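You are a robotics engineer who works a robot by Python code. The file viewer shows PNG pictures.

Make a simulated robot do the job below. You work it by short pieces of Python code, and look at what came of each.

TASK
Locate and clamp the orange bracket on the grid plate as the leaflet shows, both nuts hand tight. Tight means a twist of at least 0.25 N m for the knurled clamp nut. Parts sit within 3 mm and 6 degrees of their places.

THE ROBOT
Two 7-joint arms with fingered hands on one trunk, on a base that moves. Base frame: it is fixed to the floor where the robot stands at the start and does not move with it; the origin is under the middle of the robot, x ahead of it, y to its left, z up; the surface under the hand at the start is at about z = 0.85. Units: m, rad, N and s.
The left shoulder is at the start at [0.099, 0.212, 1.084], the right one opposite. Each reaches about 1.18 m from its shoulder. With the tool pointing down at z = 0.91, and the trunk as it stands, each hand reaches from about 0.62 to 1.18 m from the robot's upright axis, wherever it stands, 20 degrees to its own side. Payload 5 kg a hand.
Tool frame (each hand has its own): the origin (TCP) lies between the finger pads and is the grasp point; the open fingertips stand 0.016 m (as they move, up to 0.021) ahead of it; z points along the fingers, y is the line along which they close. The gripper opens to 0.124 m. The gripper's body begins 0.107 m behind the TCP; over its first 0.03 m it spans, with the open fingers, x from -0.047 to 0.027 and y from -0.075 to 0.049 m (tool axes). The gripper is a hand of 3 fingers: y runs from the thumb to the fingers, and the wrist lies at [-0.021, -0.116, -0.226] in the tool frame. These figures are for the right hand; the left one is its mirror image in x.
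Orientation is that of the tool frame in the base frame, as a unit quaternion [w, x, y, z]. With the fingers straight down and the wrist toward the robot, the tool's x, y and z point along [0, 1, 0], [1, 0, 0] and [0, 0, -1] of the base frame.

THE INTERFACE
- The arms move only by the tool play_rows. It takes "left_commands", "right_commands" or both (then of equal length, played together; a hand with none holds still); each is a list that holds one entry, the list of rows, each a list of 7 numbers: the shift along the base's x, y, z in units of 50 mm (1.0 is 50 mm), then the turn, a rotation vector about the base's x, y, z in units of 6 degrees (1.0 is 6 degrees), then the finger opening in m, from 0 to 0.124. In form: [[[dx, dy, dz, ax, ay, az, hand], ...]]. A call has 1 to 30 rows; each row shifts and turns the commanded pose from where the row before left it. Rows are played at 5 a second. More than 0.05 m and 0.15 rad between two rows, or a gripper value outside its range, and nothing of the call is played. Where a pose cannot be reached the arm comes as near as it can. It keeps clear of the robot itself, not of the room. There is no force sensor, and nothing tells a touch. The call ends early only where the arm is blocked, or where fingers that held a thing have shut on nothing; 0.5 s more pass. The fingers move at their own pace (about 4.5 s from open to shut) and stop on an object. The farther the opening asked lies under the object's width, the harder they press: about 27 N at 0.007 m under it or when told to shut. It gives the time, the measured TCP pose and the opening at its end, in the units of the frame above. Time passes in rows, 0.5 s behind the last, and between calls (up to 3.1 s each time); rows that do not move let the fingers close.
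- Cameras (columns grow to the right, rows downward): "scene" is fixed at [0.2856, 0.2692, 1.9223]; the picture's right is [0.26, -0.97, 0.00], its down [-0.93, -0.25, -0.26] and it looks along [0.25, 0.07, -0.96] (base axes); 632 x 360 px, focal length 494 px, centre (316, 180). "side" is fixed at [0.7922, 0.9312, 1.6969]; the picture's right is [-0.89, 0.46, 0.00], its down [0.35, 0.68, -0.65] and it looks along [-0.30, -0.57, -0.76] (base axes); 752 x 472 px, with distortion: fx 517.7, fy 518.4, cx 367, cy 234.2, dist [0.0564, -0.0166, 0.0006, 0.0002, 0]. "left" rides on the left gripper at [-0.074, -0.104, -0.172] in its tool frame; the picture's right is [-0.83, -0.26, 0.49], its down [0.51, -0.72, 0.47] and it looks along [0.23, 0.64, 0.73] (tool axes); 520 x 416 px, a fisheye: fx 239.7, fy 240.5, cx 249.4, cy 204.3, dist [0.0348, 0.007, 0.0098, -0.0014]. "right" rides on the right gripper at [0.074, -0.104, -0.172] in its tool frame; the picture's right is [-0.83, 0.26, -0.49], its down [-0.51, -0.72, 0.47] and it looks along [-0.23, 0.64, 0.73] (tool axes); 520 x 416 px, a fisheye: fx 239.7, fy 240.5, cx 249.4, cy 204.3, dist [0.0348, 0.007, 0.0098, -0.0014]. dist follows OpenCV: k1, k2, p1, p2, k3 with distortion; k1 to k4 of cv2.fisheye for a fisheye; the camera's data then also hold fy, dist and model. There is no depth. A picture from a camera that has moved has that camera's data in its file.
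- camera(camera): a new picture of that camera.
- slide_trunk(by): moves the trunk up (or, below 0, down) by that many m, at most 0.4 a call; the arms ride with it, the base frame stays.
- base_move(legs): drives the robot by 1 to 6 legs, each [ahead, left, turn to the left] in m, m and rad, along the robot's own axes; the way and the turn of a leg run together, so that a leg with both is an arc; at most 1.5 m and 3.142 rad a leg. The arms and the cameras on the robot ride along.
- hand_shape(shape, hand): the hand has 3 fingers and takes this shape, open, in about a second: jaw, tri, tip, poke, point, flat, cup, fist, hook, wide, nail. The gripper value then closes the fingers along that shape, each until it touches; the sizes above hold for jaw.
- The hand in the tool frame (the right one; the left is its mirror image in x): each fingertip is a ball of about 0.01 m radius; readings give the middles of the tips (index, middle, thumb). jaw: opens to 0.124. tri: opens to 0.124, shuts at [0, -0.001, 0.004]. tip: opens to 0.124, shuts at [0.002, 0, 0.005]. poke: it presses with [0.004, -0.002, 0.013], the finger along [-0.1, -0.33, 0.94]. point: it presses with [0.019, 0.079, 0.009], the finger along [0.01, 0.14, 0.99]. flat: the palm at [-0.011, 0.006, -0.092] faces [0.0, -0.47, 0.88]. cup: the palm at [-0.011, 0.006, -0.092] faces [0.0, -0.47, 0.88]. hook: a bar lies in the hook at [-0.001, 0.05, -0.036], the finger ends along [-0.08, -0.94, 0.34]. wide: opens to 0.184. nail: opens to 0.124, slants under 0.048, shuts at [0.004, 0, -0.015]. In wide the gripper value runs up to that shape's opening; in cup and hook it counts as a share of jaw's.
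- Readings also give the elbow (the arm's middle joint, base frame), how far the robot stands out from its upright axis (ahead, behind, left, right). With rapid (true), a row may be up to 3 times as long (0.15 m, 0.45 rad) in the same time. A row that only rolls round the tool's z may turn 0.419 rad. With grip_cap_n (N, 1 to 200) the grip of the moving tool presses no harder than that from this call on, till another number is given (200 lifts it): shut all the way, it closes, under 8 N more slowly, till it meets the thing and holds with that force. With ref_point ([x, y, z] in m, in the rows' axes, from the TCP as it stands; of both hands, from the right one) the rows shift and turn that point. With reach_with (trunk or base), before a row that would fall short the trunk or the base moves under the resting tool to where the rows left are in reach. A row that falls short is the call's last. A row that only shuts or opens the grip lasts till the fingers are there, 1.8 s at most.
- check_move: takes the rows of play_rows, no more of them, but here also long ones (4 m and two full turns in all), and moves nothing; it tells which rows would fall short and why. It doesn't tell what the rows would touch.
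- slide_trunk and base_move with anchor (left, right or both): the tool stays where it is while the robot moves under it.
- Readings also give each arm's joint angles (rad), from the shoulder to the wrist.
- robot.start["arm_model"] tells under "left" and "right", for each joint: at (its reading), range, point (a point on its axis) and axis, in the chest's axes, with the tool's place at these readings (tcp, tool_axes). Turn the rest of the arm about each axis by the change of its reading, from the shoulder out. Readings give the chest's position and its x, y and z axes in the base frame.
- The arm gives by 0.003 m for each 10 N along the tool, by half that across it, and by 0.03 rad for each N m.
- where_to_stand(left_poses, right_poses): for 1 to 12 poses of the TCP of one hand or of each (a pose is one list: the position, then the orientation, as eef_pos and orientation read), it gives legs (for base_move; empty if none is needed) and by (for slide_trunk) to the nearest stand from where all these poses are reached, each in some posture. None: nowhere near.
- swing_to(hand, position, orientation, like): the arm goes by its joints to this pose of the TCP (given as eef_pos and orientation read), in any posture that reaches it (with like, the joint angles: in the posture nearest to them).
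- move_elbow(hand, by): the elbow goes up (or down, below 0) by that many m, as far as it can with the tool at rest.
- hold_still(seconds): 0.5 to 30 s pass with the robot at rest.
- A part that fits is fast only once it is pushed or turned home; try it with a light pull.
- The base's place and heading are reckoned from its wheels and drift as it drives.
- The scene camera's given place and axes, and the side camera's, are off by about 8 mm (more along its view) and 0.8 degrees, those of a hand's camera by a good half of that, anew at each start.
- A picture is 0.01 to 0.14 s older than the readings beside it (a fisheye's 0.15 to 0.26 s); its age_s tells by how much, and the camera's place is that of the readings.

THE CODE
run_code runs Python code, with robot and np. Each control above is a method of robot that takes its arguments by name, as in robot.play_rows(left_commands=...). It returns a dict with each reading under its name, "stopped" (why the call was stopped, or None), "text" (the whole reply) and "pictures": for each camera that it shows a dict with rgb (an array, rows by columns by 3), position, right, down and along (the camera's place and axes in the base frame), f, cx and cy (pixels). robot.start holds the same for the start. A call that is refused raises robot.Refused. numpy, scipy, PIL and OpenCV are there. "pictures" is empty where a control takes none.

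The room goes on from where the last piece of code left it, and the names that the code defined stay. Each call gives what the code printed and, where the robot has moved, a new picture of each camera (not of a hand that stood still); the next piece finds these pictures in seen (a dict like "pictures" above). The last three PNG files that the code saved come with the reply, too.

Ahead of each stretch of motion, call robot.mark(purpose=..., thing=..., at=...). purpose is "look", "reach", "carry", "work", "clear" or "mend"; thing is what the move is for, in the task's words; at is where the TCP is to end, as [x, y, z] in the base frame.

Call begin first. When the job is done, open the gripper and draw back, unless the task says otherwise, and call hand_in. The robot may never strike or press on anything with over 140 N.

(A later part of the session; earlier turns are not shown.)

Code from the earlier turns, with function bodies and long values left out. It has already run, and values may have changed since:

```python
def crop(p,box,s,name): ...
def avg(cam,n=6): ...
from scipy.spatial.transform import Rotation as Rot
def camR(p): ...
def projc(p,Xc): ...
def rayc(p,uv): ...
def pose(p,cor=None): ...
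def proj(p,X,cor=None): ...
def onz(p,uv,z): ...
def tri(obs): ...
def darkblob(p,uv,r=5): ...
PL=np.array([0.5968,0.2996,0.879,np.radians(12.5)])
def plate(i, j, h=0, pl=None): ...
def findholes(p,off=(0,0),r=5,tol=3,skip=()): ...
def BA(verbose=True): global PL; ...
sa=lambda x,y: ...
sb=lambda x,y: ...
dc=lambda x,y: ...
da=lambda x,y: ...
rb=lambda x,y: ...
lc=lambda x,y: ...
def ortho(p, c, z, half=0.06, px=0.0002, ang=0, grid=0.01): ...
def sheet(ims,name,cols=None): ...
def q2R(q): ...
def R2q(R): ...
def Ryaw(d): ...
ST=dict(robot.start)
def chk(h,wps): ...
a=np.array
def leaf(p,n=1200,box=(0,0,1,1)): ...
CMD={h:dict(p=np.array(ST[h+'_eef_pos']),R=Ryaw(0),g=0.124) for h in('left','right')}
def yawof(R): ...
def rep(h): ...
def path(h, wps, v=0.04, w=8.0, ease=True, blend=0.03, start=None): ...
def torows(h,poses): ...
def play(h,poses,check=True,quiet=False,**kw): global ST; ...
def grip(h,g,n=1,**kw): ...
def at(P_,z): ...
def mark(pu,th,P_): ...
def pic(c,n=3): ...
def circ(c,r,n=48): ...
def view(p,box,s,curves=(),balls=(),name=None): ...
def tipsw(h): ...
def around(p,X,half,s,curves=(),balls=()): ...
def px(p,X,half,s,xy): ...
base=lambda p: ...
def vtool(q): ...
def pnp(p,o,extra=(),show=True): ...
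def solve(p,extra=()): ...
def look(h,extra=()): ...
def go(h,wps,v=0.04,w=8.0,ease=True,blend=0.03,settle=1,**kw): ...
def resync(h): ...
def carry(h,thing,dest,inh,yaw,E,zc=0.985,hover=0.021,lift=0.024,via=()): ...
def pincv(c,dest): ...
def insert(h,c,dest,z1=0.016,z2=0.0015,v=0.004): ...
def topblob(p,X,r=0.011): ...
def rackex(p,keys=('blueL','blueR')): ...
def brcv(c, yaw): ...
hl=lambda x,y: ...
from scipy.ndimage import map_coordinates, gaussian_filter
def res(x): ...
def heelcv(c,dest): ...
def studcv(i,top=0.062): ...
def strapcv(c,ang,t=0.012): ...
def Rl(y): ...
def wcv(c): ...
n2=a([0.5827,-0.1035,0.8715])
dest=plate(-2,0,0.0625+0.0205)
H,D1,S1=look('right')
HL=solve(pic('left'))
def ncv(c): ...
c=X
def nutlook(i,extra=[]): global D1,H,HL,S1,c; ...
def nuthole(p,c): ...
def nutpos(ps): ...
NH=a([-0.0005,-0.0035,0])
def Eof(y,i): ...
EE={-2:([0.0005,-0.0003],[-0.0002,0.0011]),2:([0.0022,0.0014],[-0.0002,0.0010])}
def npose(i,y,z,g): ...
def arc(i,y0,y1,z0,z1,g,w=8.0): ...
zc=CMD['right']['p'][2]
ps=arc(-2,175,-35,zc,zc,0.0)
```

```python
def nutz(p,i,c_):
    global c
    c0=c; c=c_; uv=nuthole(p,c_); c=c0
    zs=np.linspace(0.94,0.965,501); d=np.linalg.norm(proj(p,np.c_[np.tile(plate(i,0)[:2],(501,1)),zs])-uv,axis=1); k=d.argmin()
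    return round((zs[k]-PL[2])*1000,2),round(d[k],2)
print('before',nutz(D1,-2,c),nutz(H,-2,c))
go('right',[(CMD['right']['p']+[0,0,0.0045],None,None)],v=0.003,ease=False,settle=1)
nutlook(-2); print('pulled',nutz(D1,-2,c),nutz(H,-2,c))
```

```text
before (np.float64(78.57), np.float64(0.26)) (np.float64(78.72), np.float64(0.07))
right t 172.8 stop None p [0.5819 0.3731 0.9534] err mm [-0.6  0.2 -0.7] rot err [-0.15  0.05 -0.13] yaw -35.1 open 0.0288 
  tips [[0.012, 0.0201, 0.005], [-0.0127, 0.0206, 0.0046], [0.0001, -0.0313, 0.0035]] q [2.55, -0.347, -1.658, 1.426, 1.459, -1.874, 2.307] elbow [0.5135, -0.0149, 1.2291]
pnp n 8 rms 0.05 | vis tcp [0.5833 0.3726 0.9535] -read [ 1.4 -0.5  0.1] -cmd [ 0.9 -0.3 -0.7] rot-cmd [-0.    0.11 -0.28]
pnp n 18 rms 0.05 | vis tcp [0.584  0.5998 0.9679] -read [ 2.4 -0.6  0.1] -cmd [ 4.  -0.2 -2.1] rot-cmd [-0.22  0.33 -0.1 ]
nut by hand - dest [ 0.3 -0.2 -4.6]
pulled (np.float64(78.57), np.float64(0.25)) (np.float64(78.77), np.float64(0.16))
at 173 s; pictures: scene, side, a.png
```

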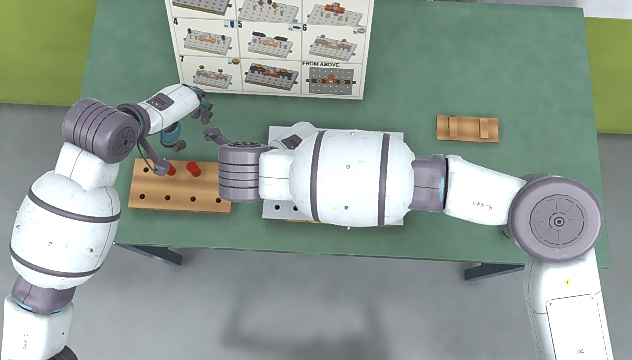

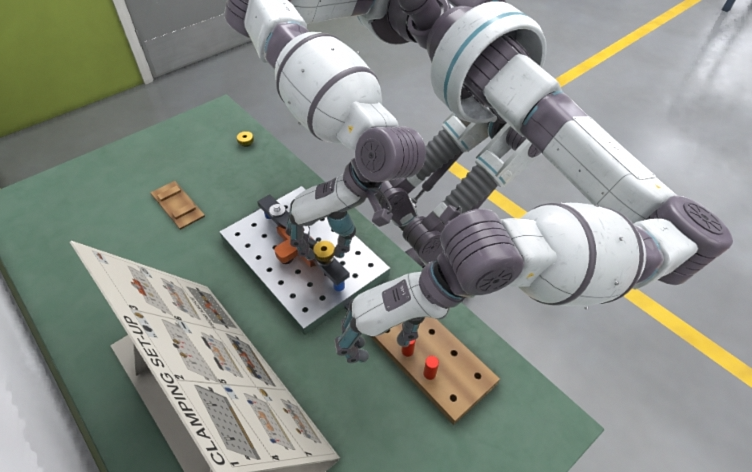

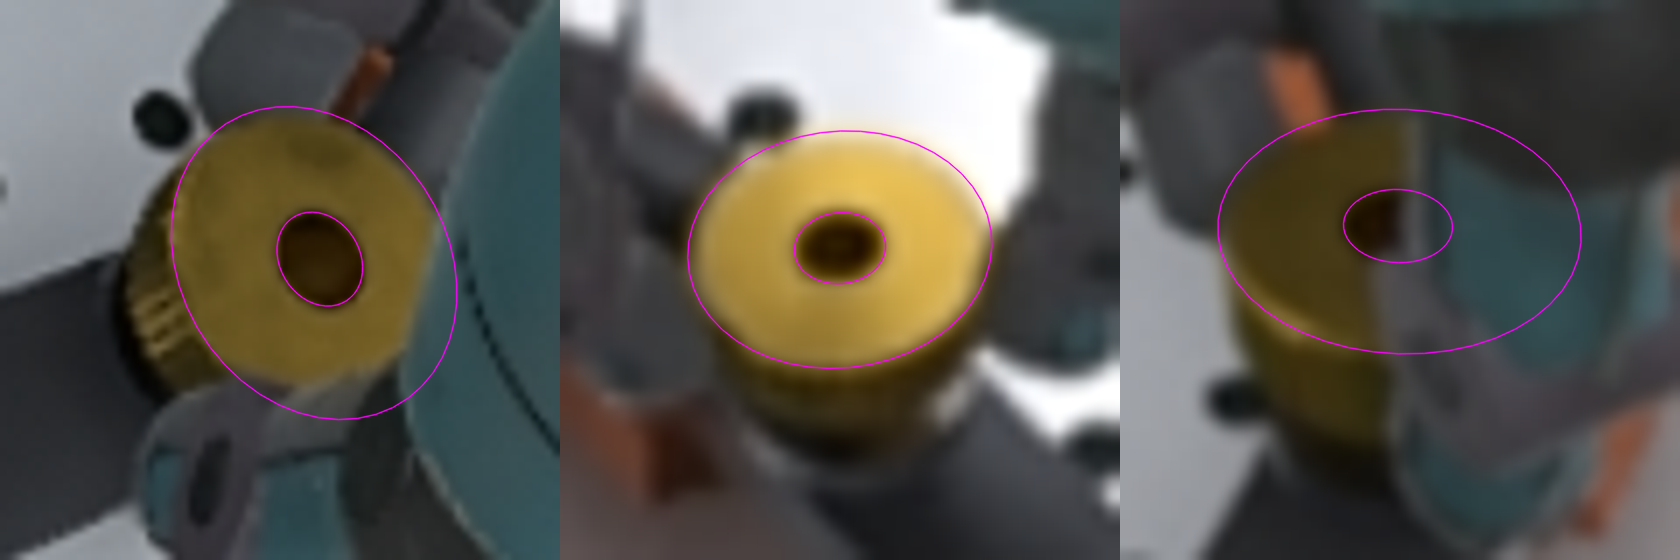

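```python
def roll(p,y0,y1,g,w):
    tot=abs(y1-y0)/w; n=int(np.ceil(tot+2.0)); wt=np.minimum(1,np.minimum(np.arange(n)+1,n-np.arange(n))/3.0); f=np.cumsum(wt)/wt.sum()
    return [dict(p=p.copy(),R=Ryaw(y0+(y1-y0)*t),g=g) for t in f]
AX={-2:plate(-2,0)-[0.0002,0.0003,0],2:plate(2,0)-[0.0018,0.0003,0]}
YC=-35
def rewind(i,yhi,ztop,cap=15):
    global YC
    p=at(AX[i],PL[2]+ztop/1000-0.0015-0.002)
    grip('right',0.054,quiet=True)
    ps=roll(p,YC,yhi,0.054,21); play('right',ps,quiet=True); YC=yhi
    grip('right',0.0,grip_cap_n=cap)
def turn(i,ylo,w=16):
    global YC
    ps=roll(CMD['right']['p'],YC,ylo,0.0,w); play('right',ps); YC=ylo
def nutim(p): 
    im=view(p,(222,222,282,282),8).astype(float); g=im[...,:2].mean(2); g=gaussian_filter(g,4)/(gaussian_filter(g,28)+1); o=np.clip((g-1)*900+128,0,255).astype(np.uint8)
    return np.stack([o]*3,-1)
def meas(i,ztop):
    global H,D1,S1
    H,D1,S1=look('right'); k=plate(i,0,ztop/1000)
    zd,zh=nutz(D1,i,k),nutz(H,i,k); print('   nut top: side',zd,'hand',zh); return zd,zh
mark('work','knurled clamp nut',at(AX[-2],0.951))
rewind(-2,175,78.6); meas(-2,78.6); Ha=H
turn(-2,-35); meas(-2,77.6)
sheet([view(Ha,(222,222,282,282),8),view(H,(222,222,282,282),8),around(D1,plate(-2,0,0.06),30,8,strapcv(plate(-2,0,0.032),-77.5)[:2]),nutim(Ha),nutim(H)],'a.png',3)
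```

```text
right t 179.0 stop None p [0.5792 0.3756 0.952 ] err mm [-0.4  1.6  0.6] rot err [ 0.16 -0.01 -0.27] yaw 174.7 open 0.0311 
  tips [[0.0129, 0.0228, 0.0051], [-0.0131, 0.0233, 0.0056], [0.0001, -0.0288, 0.0039]] q [2.304, -0.319, -1.489, 0.963, 2.265, -1.759, -1.667] elbow [0.5377, -0.0269, 1.1345]
pnp n 17 rms 0.11 | vis tcp [0.5785 0.3745 0.9528] -read [-0.7 -1.1  0.8] -cmd [-1.1  0.5  1.5] rot-cmd [-0.02 -0.43 -0.29]
   nut top: side (np.float64(78.77), np.float64(0.17)) hand (np.float64(79.02), np.float64(0.59))
right t 183.0 stop None p [0.5793 0.3724 0.9509] err mm [-0.3 -1.6 -0.5] rot err [0.   0.   0.03] yaw -35.0 open 0.0281 
  tips [[0.0119, 0.0218, 0.0044], [-0.0119, 0.0226, 0.0057], [-0.0004, -0.0293, 0.0037]] q [2.543, -0.347, -1.651, 1.428, 1.452, -1.88, 2.307] elbow [0.5099, -0.0148, 1.2299]
pnp n 8 rms 0.07 | vis tcp [0.5816 0.3737 0.9518] -read [2.3 1.3 0.9] -cmd [ 1.9 -0.3  0.4] rot-cmd [ 0.17  0.33 -0.31]
   nut top: side (np.float64(77.37), np.float64(0.29)) hand (np.float64(77.82), np.float64(0.1))
at 183 s; pictures: scene, side, a.png
```

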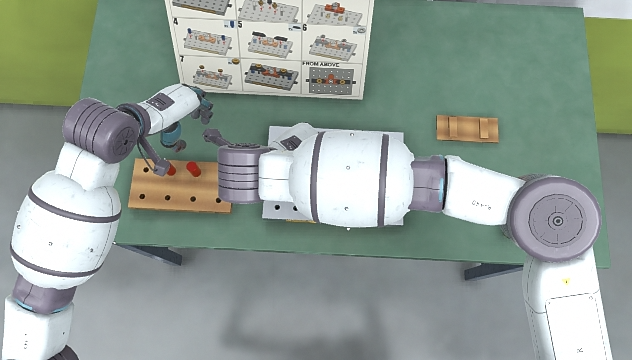

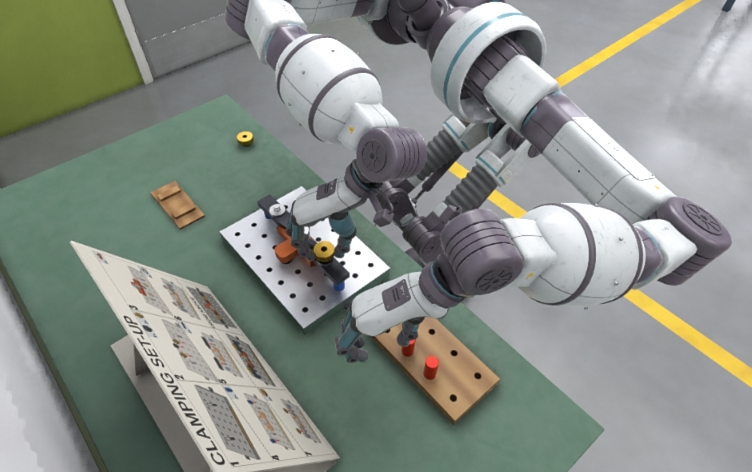

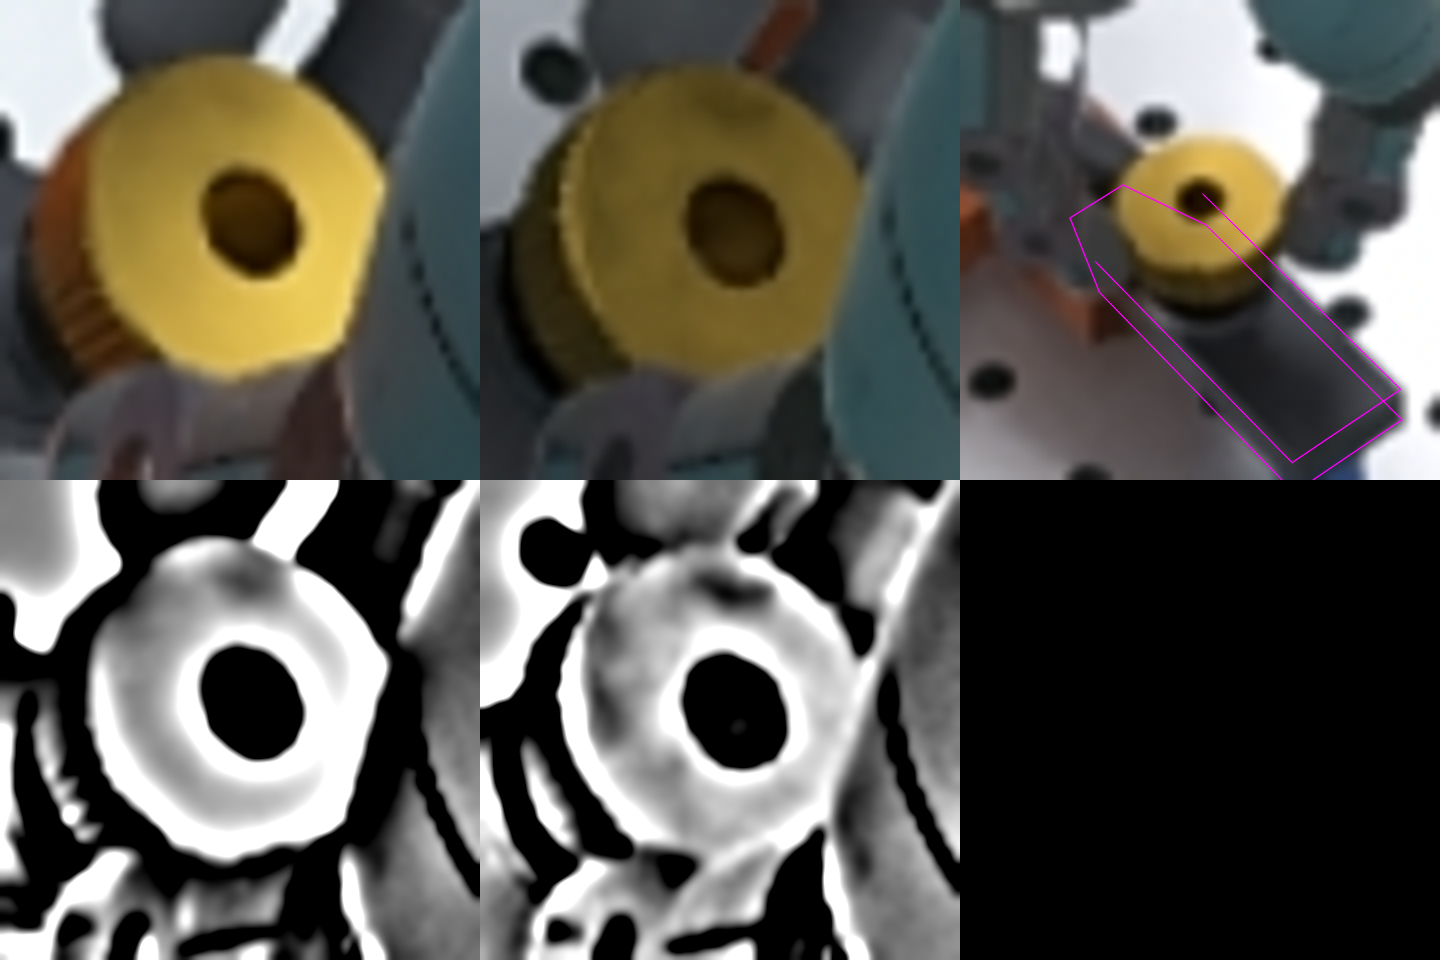

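```python
zt=77.6
for k in range(5):
    rewind(-2,175,zt); turn(-2,-35); zd,zh=meas(-2,zt-1)
    zn=(zd[0]+zh[0])/2
    if not 0.5<zt-zn<1.6: print('odd step',zt,zn); zt=zn; break
    zt=zn
HL=solve(pic('left')); k=plate(-2,0,0.06); cv=strapcv(plate(-2,0,0.032),-77.5)[:2]
sheet([around(H,k,70,4,cv),around(D1,k,35,8,cv),around(HL,k,56,5,cv)],'a.png',3)
```

```text
right t 189.3 stop None p [0.5784 0.3757 0.9517] err mm [-1.2  1.7  1.3] rot err [ 0.08 -0.08 -0.27] yaw 174.7 open 0.0301 
  tips [[0.0126, 0.0239, 0.005], [-0.0133, 0.0237, 0.0053], [0.0003, -0.0281, 0.0024]] q [2.302, -0.323, -1.489, 0.956, 2.265, -1.761, -1.667] elbow [0.5389, -0.0258, 1.1308]
right t 193.0 stop None p [0.5792 0.3737 0.9486] err mm [-0.4 -0.3 -1.8] rot err [-0.05  0.1   0.03] yaw -35.0 open 0.0284 
  tips [[0.0131, 0.022, 0.005], [-0.0125, 0.0215, 0.0055], [-0.0009, -0.0281, 0.003]] q [2.529, -0.349, -1.641, 1.428, 1.436, -1.895, 2.306] elbow [0.5159, -0.0172, 1.2205]
pnp n 8 rms 0.06 | vis tcp [0.5806 0.3734 0.951 ] -read [ 1.4 -0.3  2.4] -cmd [ 1.  -0.6  0.6] rot-cmd [-0.01  0.36  0.16]
   nut top: side (np.float64(76.27), np.float64(0.28)) hand (np.float64(76.62), np.float64(0.16))
right t 199.4 stop None p [0.5785 0.3745 0.9497] err mm [-1.1  0.5  0.5] rot err [ 0.16 -0.01 -0.27] yaw 174.7 open 0.0313 
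  tips [[0.0128, 0.024, 0.0051], [-0.0128, 0.0238, 0.0041], [0.0, -0.027, 0.0032]] q [2.311, -0.321, -1.503, 0.958, 2.283, -1.754, -1.676] elbow [0.5376, -0.023, 1.1344]
right t 203.1 stop None p [0.5792 0.3756 0.9485] err mm [-0.4  1.6 -0.7] rot err [ 0.26  0.   -0.23] yaw -35.2 open 0.0292 
  tips [[0.0126, 0.0228, 0.0047], [-0.0128, 0.0238, 0.0041], [-0.0019, -0.0269, 0.0031]] q [2.543, -0.349, -1.662, 1.428, 1.459, -1.868, 2.318] elbow [0.5133, -0.0143, 1.2289]
pnp n 9 rms 0.05 | vis tcp [0.5811 0.3743 0.9497] -read [ 1.9 -1.3  1.2] -cmd [1.5 0.3 0.5] rot-cmd [0.39 0.42 1.21]
   nut top: side (np.float64(75.62), np.float64(0.26)) hand (np.float64(75.47), np.float64(0.57))
right t 209.7 stop None p [0.58   0.3743 0.9484] err mm [0.4 0.3 0.1] rot err [ 0.15 -0.17 -0.11] yaw 174.9 open 0.0305 
  tips [[0.0124, 0.024, 0.0045], [-0.0131, 0.0243, 0.0045], [0.0006, -0.0275, 0.0031]] q [2.304, -0.319, -1.494, 0.963, 2.267, -1.758, -1.672] elbow [0.5407, -0.0267, 1.1344]
right t 213.5 stop None p [0.5809 0.3747 0.9472] err mm [ 1.3  0.7 -1.1] rot err [ 0.1   0.31 -0.08] yaw -35.1 open 0.0302 
  tips [[0.0131, 0.0247, 0.0055], [-0.0122, 0.0232, 0.0053], [0.0006, -0.0275, 0.0031]] q [2.543, -0.349, -1.656, 1.428, 1.459, -1.876, 2.311] elbow [0.5129, -0.0148, 1.2283]
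pnp n 8 rms 0.04 | vis tcp [0.5805 0.3737 0.9493] -read [-0.4 -1.   2.1] -cmd [ 0.9 -0.3  1. ] rot-cmd [0.17 0.35 0.06]
   nut top: side (np.float64(74.07), np.float64(0.35)) hand (np.float64(74.37), np.float64(0.8))
right t 219.7 stop None p [0.5787 0.3759 0.9468] err mm [-0.9  1.9 -0.2] rot err [ 0.08  0.08 -0.11] yaw 174.9 open 0.0307 
  tips [[0.0127, 0.0226, 0.0048], [-0.0128, 0.0239, 0.0049], [0.0004, -0.0276, 0.0037]] q [2.304, -0.323, -1.504, 0.956, 2.276, -1.756, -1.679] elbow [0.5394, -0.0256, 1.135]
right t 223.3 stop None p [0.5806 0.3741 0.9461] err mm [ 1.   0.1 -0.9] rot err [-0.05  0.1  -0.33] yaw -35.3 open 0.0283 
  tips [[0.0124, 0.022, 0.0049], [-0.0125, 0.0224, 0.0054], [-0.0021, -0.0274, 0.0025]] q [2.52, -0.349, -1.644, 1.428, 1.431, -1.894, 2.311] elbow [0.514, -0.0141, 1.2201]
pnp n 9 rms 0.05 | vis tcp [0.5813 0.3741 0.9474] -read [ 0.7 -0.   1.3] -cmd [1.7 0.1 0.4] rot-cmd [0.32 0.5  2.31]
   nut top: side (np.float64(72.82), np.float64(0.33)) hand (np.float64(73.57), np.float64(0.52))
right t 229.9 stop None p [0.5803 0.3765 0.9472] err mm [0.7 2.5 1.2] rot err [ 0.17  0.15 -0.27] yaw 174.7 open 0.0303 
  tips [[0.012, 0.0255, 0.0052], [-0.0131, 0.0257, 0.0048], [0.0014, -0.0274, 0.004]] q [2.313, -0.321, -1.515, 0.956, 2.288, -1.747, -1.682] elbow [0.5387, -0.0271, 1.1368]
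right t 233.6 stop None p [0.5782 0.3746 0.9451] err mm [-1.4  0.6 -0.9] rot err [ 0.21 -0.15 -0.23] yaw -35.2 open 0.031 
  tips [[0.0121, 0.024, 0.0047], [-0.0131, 0.0237, 0.0055], [-0.0007, -0.0263, 0.0034]] q [2.51, -0.349, -1.641, 1.433, 1.419, -1.897, 2.318] elbow [0.5177, -0.0155, 1.2161]
pnp n 8 rms 0.04 | vis tcp [0.5799 0.3744 0.9459] -read [ 1.7 -0.2  0.8] -cmd [ 0.3  0.4 -0. ] rot-cmd [0.27 0.29 0.53]
   nut top: side (np.float64(72.42), np.float64(0.34)) hand (np.float64(72.12), np.float64(0.45))
pnp n 18 rms 0.04 | vis tcp [0.5841 0.5999 0.968 ] -read [ 1.7  0.7 -0.5] -cmd [ 4.1 -0.1 -2. ] rot-cmd [-0.16  0.38 -0.11]
at 234 s; pictures: scene, right, side, a.png
```

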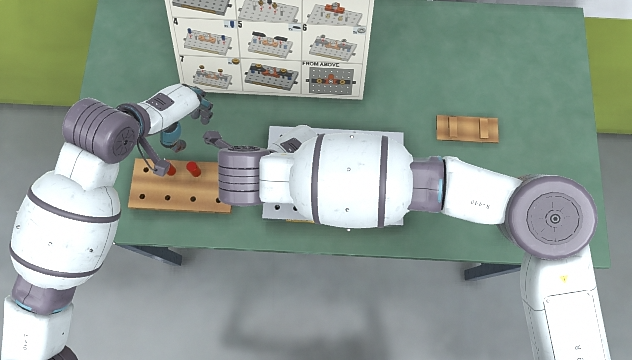

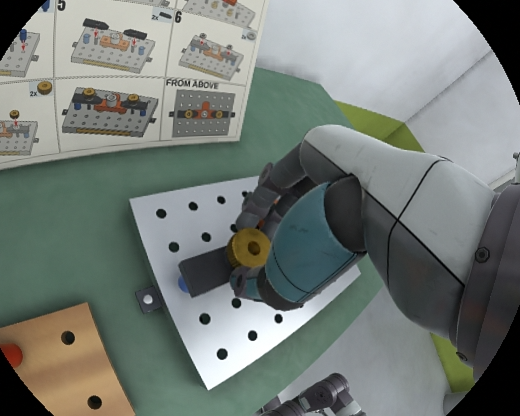

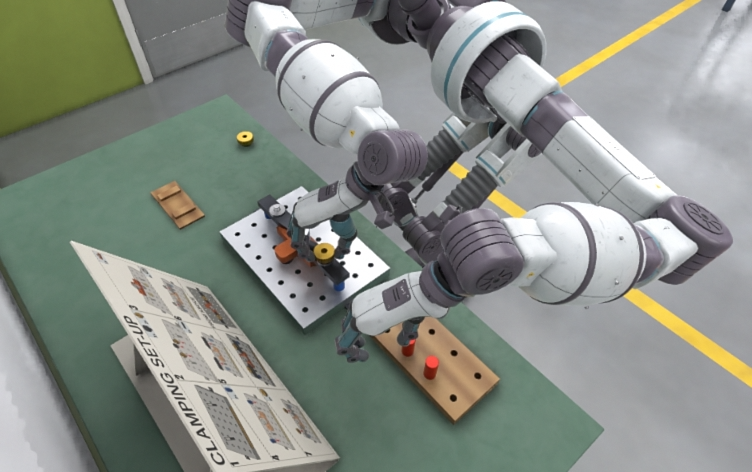

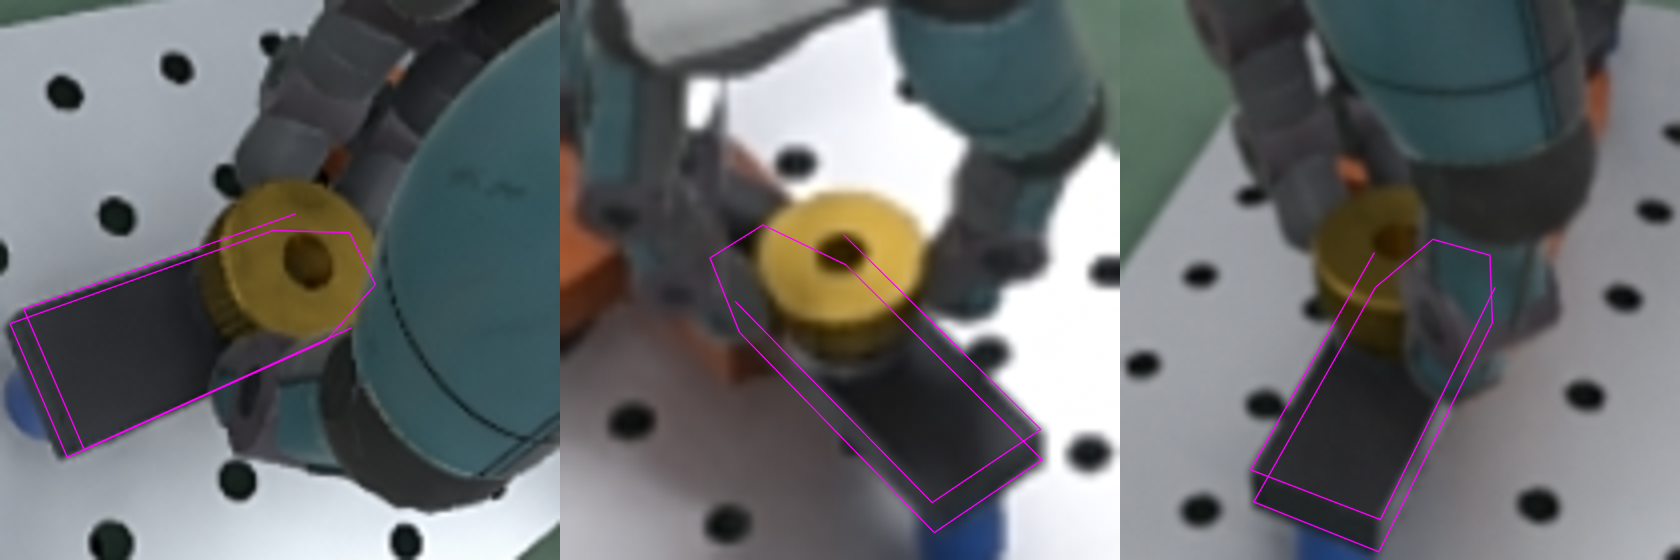

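```python
def twist():
    R=q2R(ST['right_orientation']); e=np.degrees(Rot.from_matrix(R@CMD['right']['R'].T).as_rotvec())[2]
    t=a(ST['right_fingertips']); sh=((t[0,0]+t[1,0])/2-t[2,0])*1000
    return round(e,2),round(sh,1)
def creep(i,ylo,step=35,w=8):
    global YC
    while YC>ylo+1:
        y1=max(ylo,YC-step); n=int(np.ceil((YC-y1)/w))
        play('right',[dict(p=CMD['right']['p'].copy(),R=Ryaw(YC+(y1-YC)*(k+1)/n),g=0.0) for k in range(n)],quiet=True); YC=y1
        e,sh=twist(); print('yaw',YC,'lag',e,'shear',sh,ST['right_fingertips'],ST['right_opening'])
        if e>0.55 or sh>3: return True
    return False
rewind(-2,175,72.4); turn(-2,-35,14); print(twist()); meas(-2,71.4)
if twist()[1]<3:
    rewind(-2,175,71.4); print(creep(-2,-35,step=53)); meas(-2,70.5)
HL=solve(pic('left'))
sheet([around(H,k,70,4,cv),around(D1,k,35,8,cv),around(HL,k,56,5,cv)],'a.png',3)
```

```text
right t 240.2 stop None p [0.5796 0.377  0.9458] err mm [-0.   3.   0.6] rot err [ 0.08  0.08 -0.19] yaw 174.8 open 0.0311 
  tips [[0.0127, 0.0256, 0.0055], [-0.0122, 0.0219, 0.0055], [0.0011, -0.0265, 0.0029]] q [2.304, -0.323, -1.503, 0.958, 2.274, -1.752, -1.677] elbow [0.5389, -0.0235, 1.1313]
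right t 244.1 stop None p [0.5786 0.3705 0.9454] err mm [-1.  -3.5  0.2] rot err [0.15 0.21 0.28] yaw -34.7 open 0.0277 
  tips [[0.0138, 0.0228, 0.0042], [-0.0124, 0.0187, 0.0041], [-0.0137, -0.022, 0.0002]] q [2.541, -0.34, -1.665, 1.445, 1.457, -1.864, 2.316] elbow [0.5141, -0.0172, 1.2296]
(np.float64(0.28), np.float64(14.4))
pnp n 10 rms 0.05 | vis tcp [0.5796 0.3693 0.9465] -read [ 1.  -1.2  1.1] -cmd [-0.  -4.7  1.3] rot-cmd [0.1  0.42 0.73]
   nut top: side (np.float64(72.07), np.float64(0.33)) hand (np.float64(72.17), np.float64(0.35))
pnp n 17 rms 0.04 | vis tcp [0.5835 0.5985 0.9689] -read [ 1.5 -1.2  0.3] -cmd [ 3.5 -1.5 -1.1] rot-cmd [-0.11  0.35 -0.1 ]
at 244 s; pictures: scene, right, side, a.png
```

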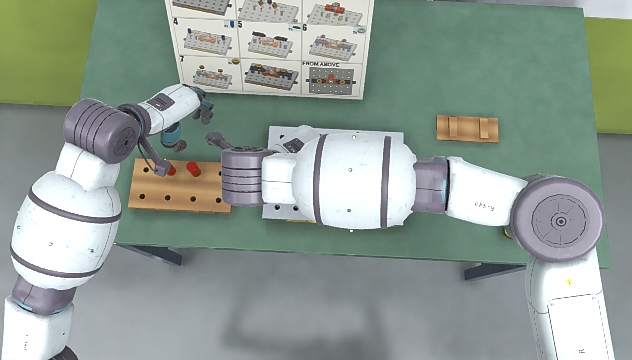

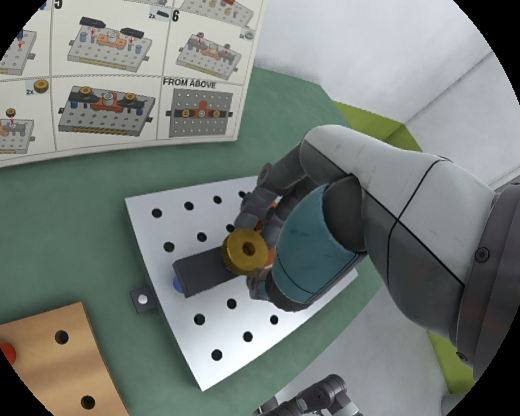

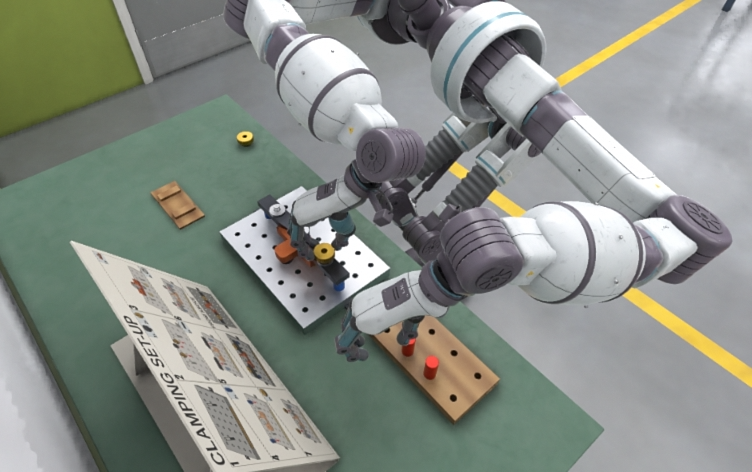

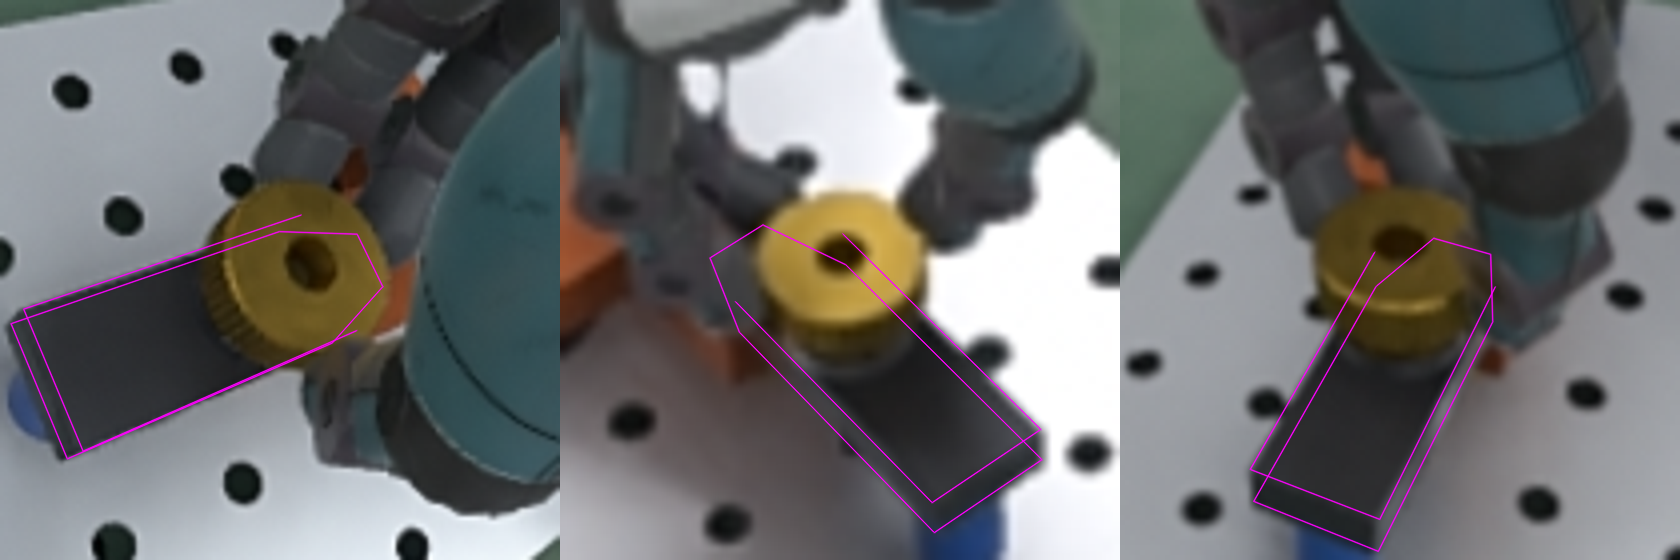

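```python
rewind(-2,45,72.6,cap=200); meas(-2,72.1); print(twist()); HS=[H]
for k_ in range(3):
    creep(-2,YC-8,step=8,w=4); meas(-2,72.1); HS.append(H)
sheet([ortho(p,plate(-2,0),PL[2]+0.066,0.035,0.00016,np.radians(12.5),grid=0) for p in HS],'a.png',4)
```

```text
right t 249.1 stop None p [0.5797 0.375  0.9456] err mm [0.1 1.  0.2] rot err [-0.19 -0.17 -0.03] yaw 45.0 open 0.0308 
  tips [[0.0124, 0.0231, 0.0036], [-0.0128, 0.0221, 0.0044], [0.0006, -0.0284, 0.003]] q [2.416, -0.033, -1.58, 1.745, 1.204, -1.192, 1.112] elbow [0.5685, -0.1588, 1.1865]
pnp n 12 rms 0.04 | vis tcp [0.5805 0.3754 0.9465] -read [0.8 0.4 0.9] -cmd [0.9 1.4 1.1] rot-cmd [-0.21 -0.1  -0.09]
   nut top: side (np.float64(74.72), np.float64(3.76)) hand (np.float64(72.42), np.float64(0.26))
(np.float64(-0.03), np.float64(-0.8))
yaw 37 lag 0.28 shear 2.8 [[0.0124, 0.0231, 0.0036], [-0.0123, 0.0228, 0.005], [-0.0028, -0.027, 0.003]] 0.0289
pnp n 13 rms 0.05 | vis tcp [0.5801 0.3756 0.9467] -read [0.7 0.4 1.1] -cmd [0.5 1.6 1.3] rot-cmd [0.06 0.09 0.57]
   nut top: side (np.float64(79.62), np.float64(4.61)) hand (np.float64(72.62), np.float64(0.28))
yaw 29 lag 0.49 shear 4.7 [[0.0113, 0.0223, 0.0041], [-0.0123, 0.0228, 0.005], [-0.0052, -0.0276, 0.0029]] 0.0284
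pnp n 15 rms 0.06 | vis tcp [0.5809 0.3753 0.9465] -read [0.9 0.5 0.8] -cmd [1.3 1.3 1.1] rot-cmd [-0.24 -0.05  0.42]
   nut top: side (np.float64(72.32), np.float64(1.8)) hand (np.float64(72.32), np.float64(0.39))
yaw 21 lag 0.6 shear 4.1 [[0.0131, 0.0235, 0.0043], [-0.0131, 0.0199, 0.0042], [-0.0041, -0.0268, 0.0025]] 0.0278
pnp n 16 rms 0.06 | vis tcp [0.5819 0.3721 0.9464] -read [ 1.2 -0.4  0.7] -cmd [ 2.3 -1.9  1. ] rot-cmd [0.   0.02 1.58]
   nut top: side (np.float64(72.27), np.float64(2.75)) hand (np.float64(72.32), np.float64(0.45))
at 252 s; pictures: scene, right, side, a.png
```

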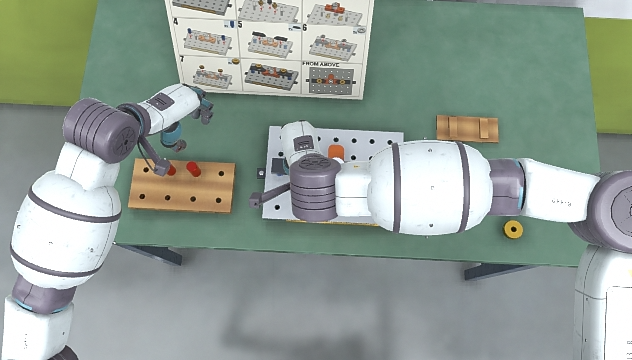

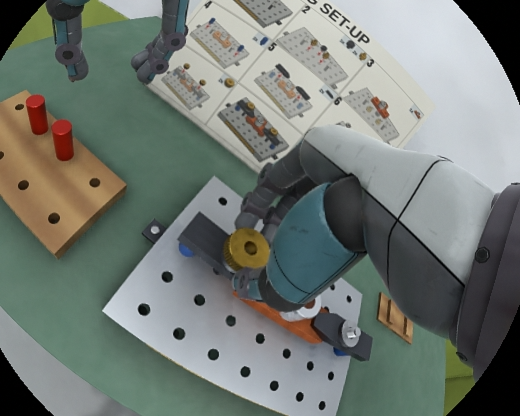

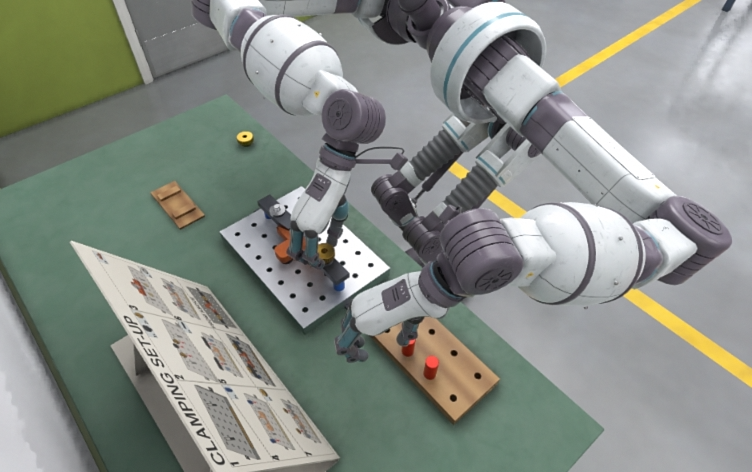

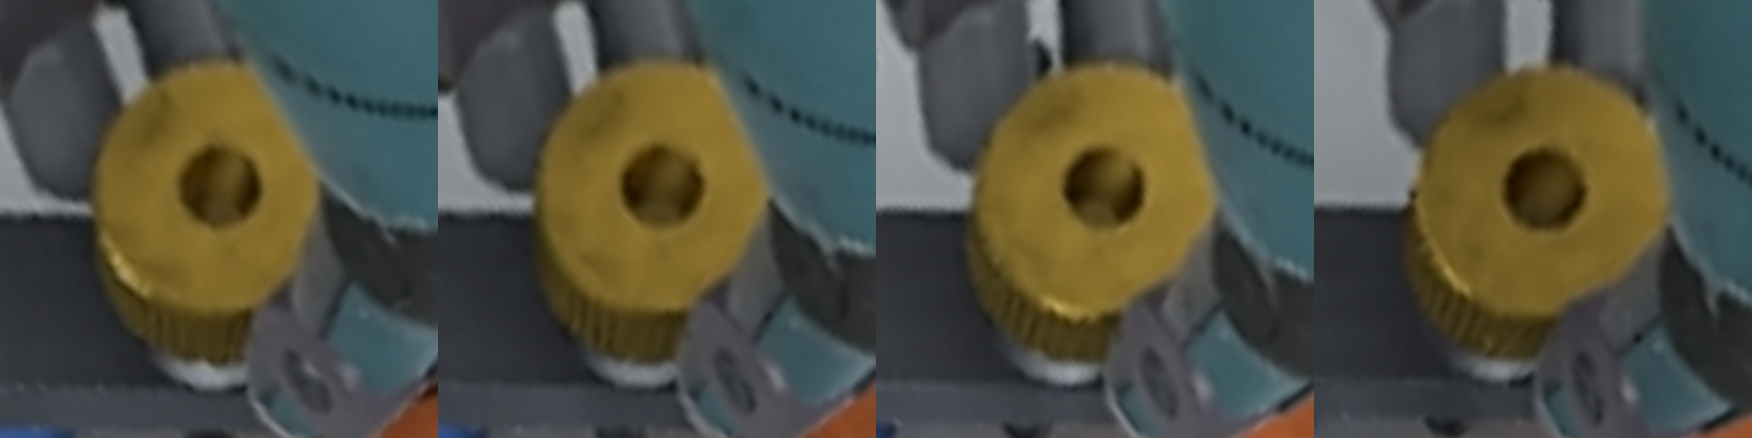

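```python
def snug(i,d):
    global YC
    n=int(np.ceil(d/4)); ps=[dict(p=CMD['right']['p'].copy(),R=Ryaw(YC-d*(k+1)/n),g=0.0) for k in range(n)]
    play('right',ps+ps[-1:]*2); YC-=d; print(twist()); meas(i,72.1)
snug(-2,16); HS.append(H); HL=solve(pic('left'))
sheet([around(H,k,70,4,cv),around(D1,k,35,8,cv),around(HL,k,56,5,cv)],'a.png',3)
```

```text
right t 253.4 stop None p [0.5792 0.3758 0.9454] err mm [-0.4  1.8  0. ] rot err [-0.15 -0.17  0.84] yaw 5.8 open 0.0275 
  tips [[0.0133, 0.0214, 0.0039], [-0.0126, 0.0228, 0.0048], [0.0022, -0.0267, 0.0026]] q [2.489, -0.178, -1.611, 1.674, 1.204, -1.573, 1.766] elbow [0.5456, -0.0923, 1.2102]
(np.float64(0.84), np.float64(-1.9))
pnp n 15 rms 0.05 | vis tcp [0.5806 0.3749 0.9472] -read [ 1.4 -0.9  1.8] -cmd [1.  0.9 1.8] rot-cmd [-0.11  0.18  0.76]
   nut top: side (np.float64(71.52), np.float64(0.35)) hand (np.float64(71.77), np.float64(0.16))
pnp n 15 rms 0.03 | vis tcp [0.584  0.6005 0.9678] -read [ 1.1  0.1 -0.4] -cmd [ 4.   0.5 -2.2] rot-cmd [-0.2   0.41 -0.1 ]
at 253 s; pictures: scene, right, side, a.png
```

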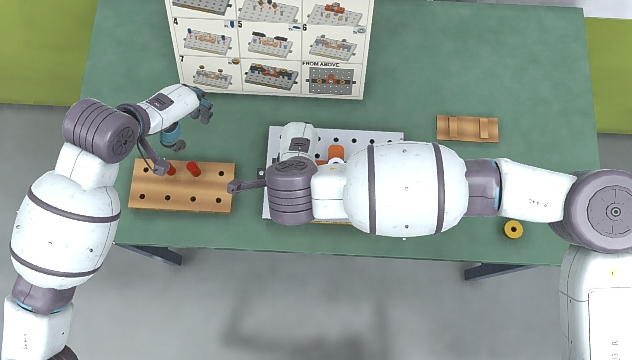

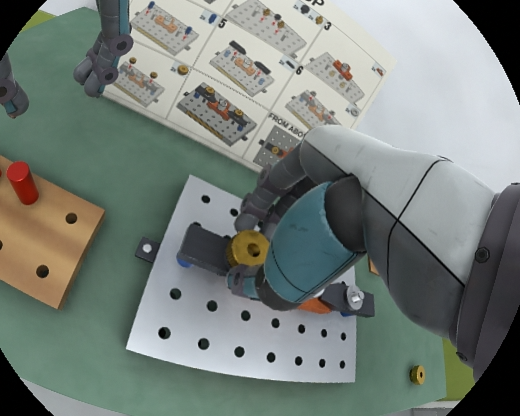

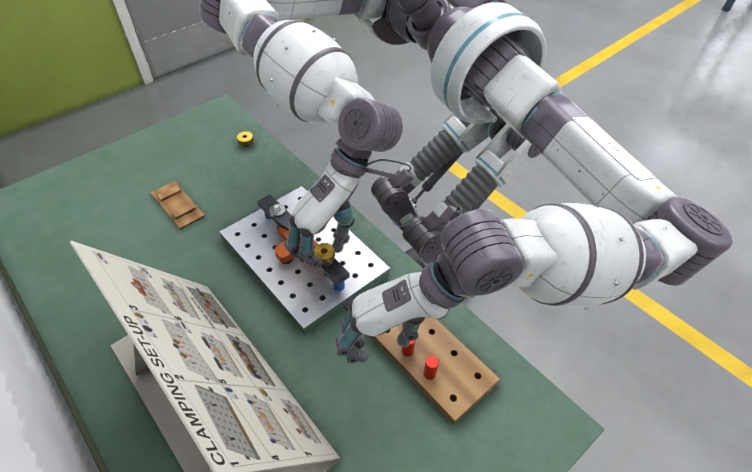

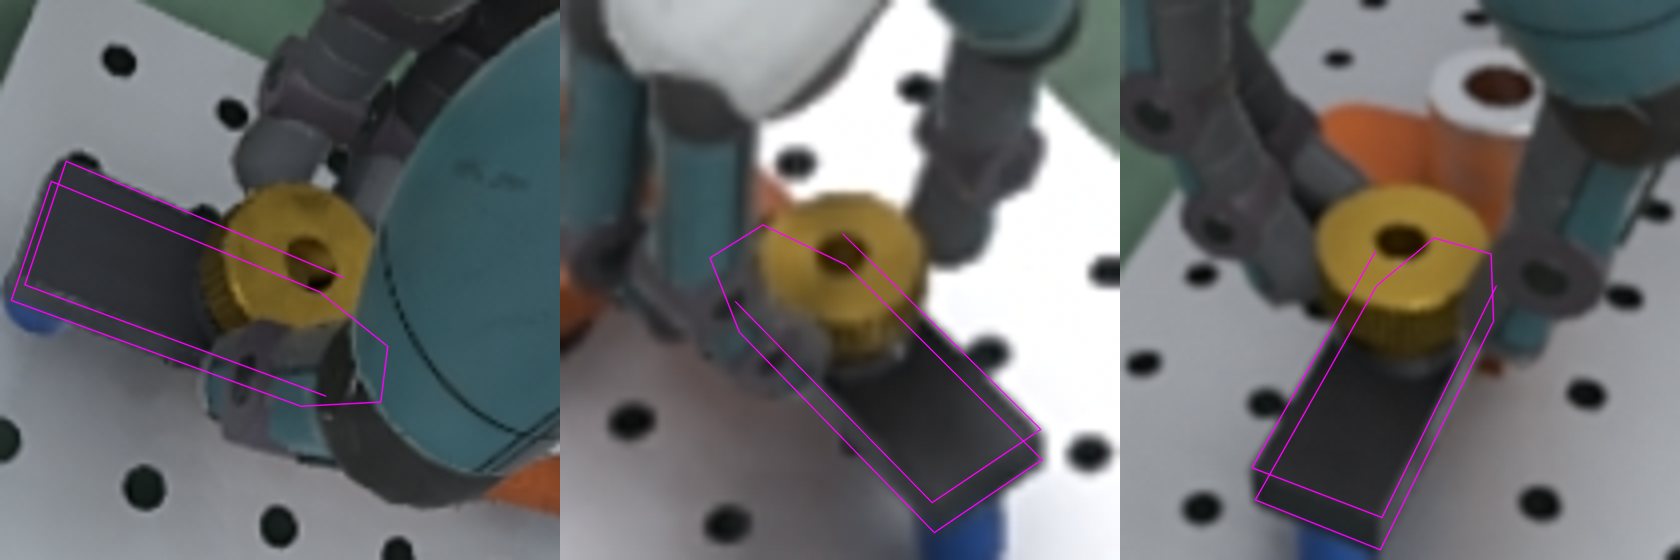

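```python
mark('clear','knurled clamp nut',at(CMD['right']['p'],0.99))
grip('right',0.056); print(twist()); meas(-2,72)
want=at(n2,0.8700)+[0,0.002,0]; tg=want-a([0.0025,0.0003,0.001]); p0=CMD['right']['p']
print(chk('right',[(at(p0,0.99),5),(at(tg,0.97),90),(tg,90),(at(tg,0.99),90),(plate(2,0,0.11),185),(plate(2,0,0.08),185)]+[(plate(2,0,0.075),y) for y in range(170,-101,-15)])['text'])
mark('reach','knurled clamp nut',tg)
go('right',[(at(p0,0.99),None,0.056),(at(tg,0.97),90,None),(tg+[0,0,0.018],None,None)],settle=2)
H,D1,S1=look('right'); HL=solve(pic('left'))
cv=strapcv(plate(2,0,0.032),102.5)[:2]+strapcv(plate(-2,0,0.032),-77.5)[:2]+brcv(plate(0,0,0.012),12.5)
k=plate(0,0,0.04)
sheet([around(S1,k,70,6,cv),around(D1,k,70,6,cv),around(H,n2,70,6,ncv(n2)),around(S1,n2,35,12,ncv(n2),tipsw('right'))],'a.png',2)
```

```text
right t 255.6 stop None p [0.5812 0.3742 0.946 ] err mm [1.6 0.2 0.6] rot err [-0.15 -0.17 -0.22] yaw 4.8 open 0.0545 
  tips [[0.0116, 0.0385, 0.0052], [-0.0127, 0.0376, 0.0053], [0.0011, -0.0388, 0.0038]] q [2.489, -0.182, -1.613, 1.67, 1.208, -1.583, 1.78] elbow [0.5459, -0.0934, 1.213]
(np.float64(-0.22), np.float64(-1.6))
pnp n 13 rms 0.05 | vis tcp [0.5808 0.374  0.9475] -read [-0.4 -0.2  1.5] -cmd [1.1 0.  2.1] rot-cmd [-0.11  0.04 -0.24]
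   nut top: side (np.float64(71.92), np.float64(0.37)) hand (np.float64(72.32), np.float64(0.1))
every row is in reach
right fingertips at the last pose, as now bent (base frame): [[0.618, 0.18, 0.946], [0.594, 0.184, 0.946], [0.621, 0.257, 0.947]]
right t 259.5 stop None p [ 0.5796 -0.0999  0.8878] err mm [-0.6  1.9  0.8] rot err [ 0.11 -0.11  0.  ] yaw 90.0 open 0.0545 
  tips [[0.0116, 0.0385, 0.0052], [-0.0127, 0.0376, 0.0053], [-0.0002, -0.0392, 0.0039]] q [2.122, 1.014, -1.41, 2.15, 1.876, -1.086, -0.494] elbow [0.3773, -0.5976, 1.068]
pnp n 9 rms 0.07 | vis tcp [ 0.583  -0.0989  0.8891] -read [3.4 1.  1.3] -cmd [2.8 2.9 2.1] rot-cmd [-0.02 -0.02 -0.17]
pnp n 22 rms 0.09 | vis tcp [0.5842 0.5998 0.968 ] -read [ 1.5 -0.3 -0.6] -cmd [ 4.2 -0.2 -2. ] rot-cmd [-0.22  0.36 -0.1 ]
at 260 s; pictures: scene, right, side, a.png
```

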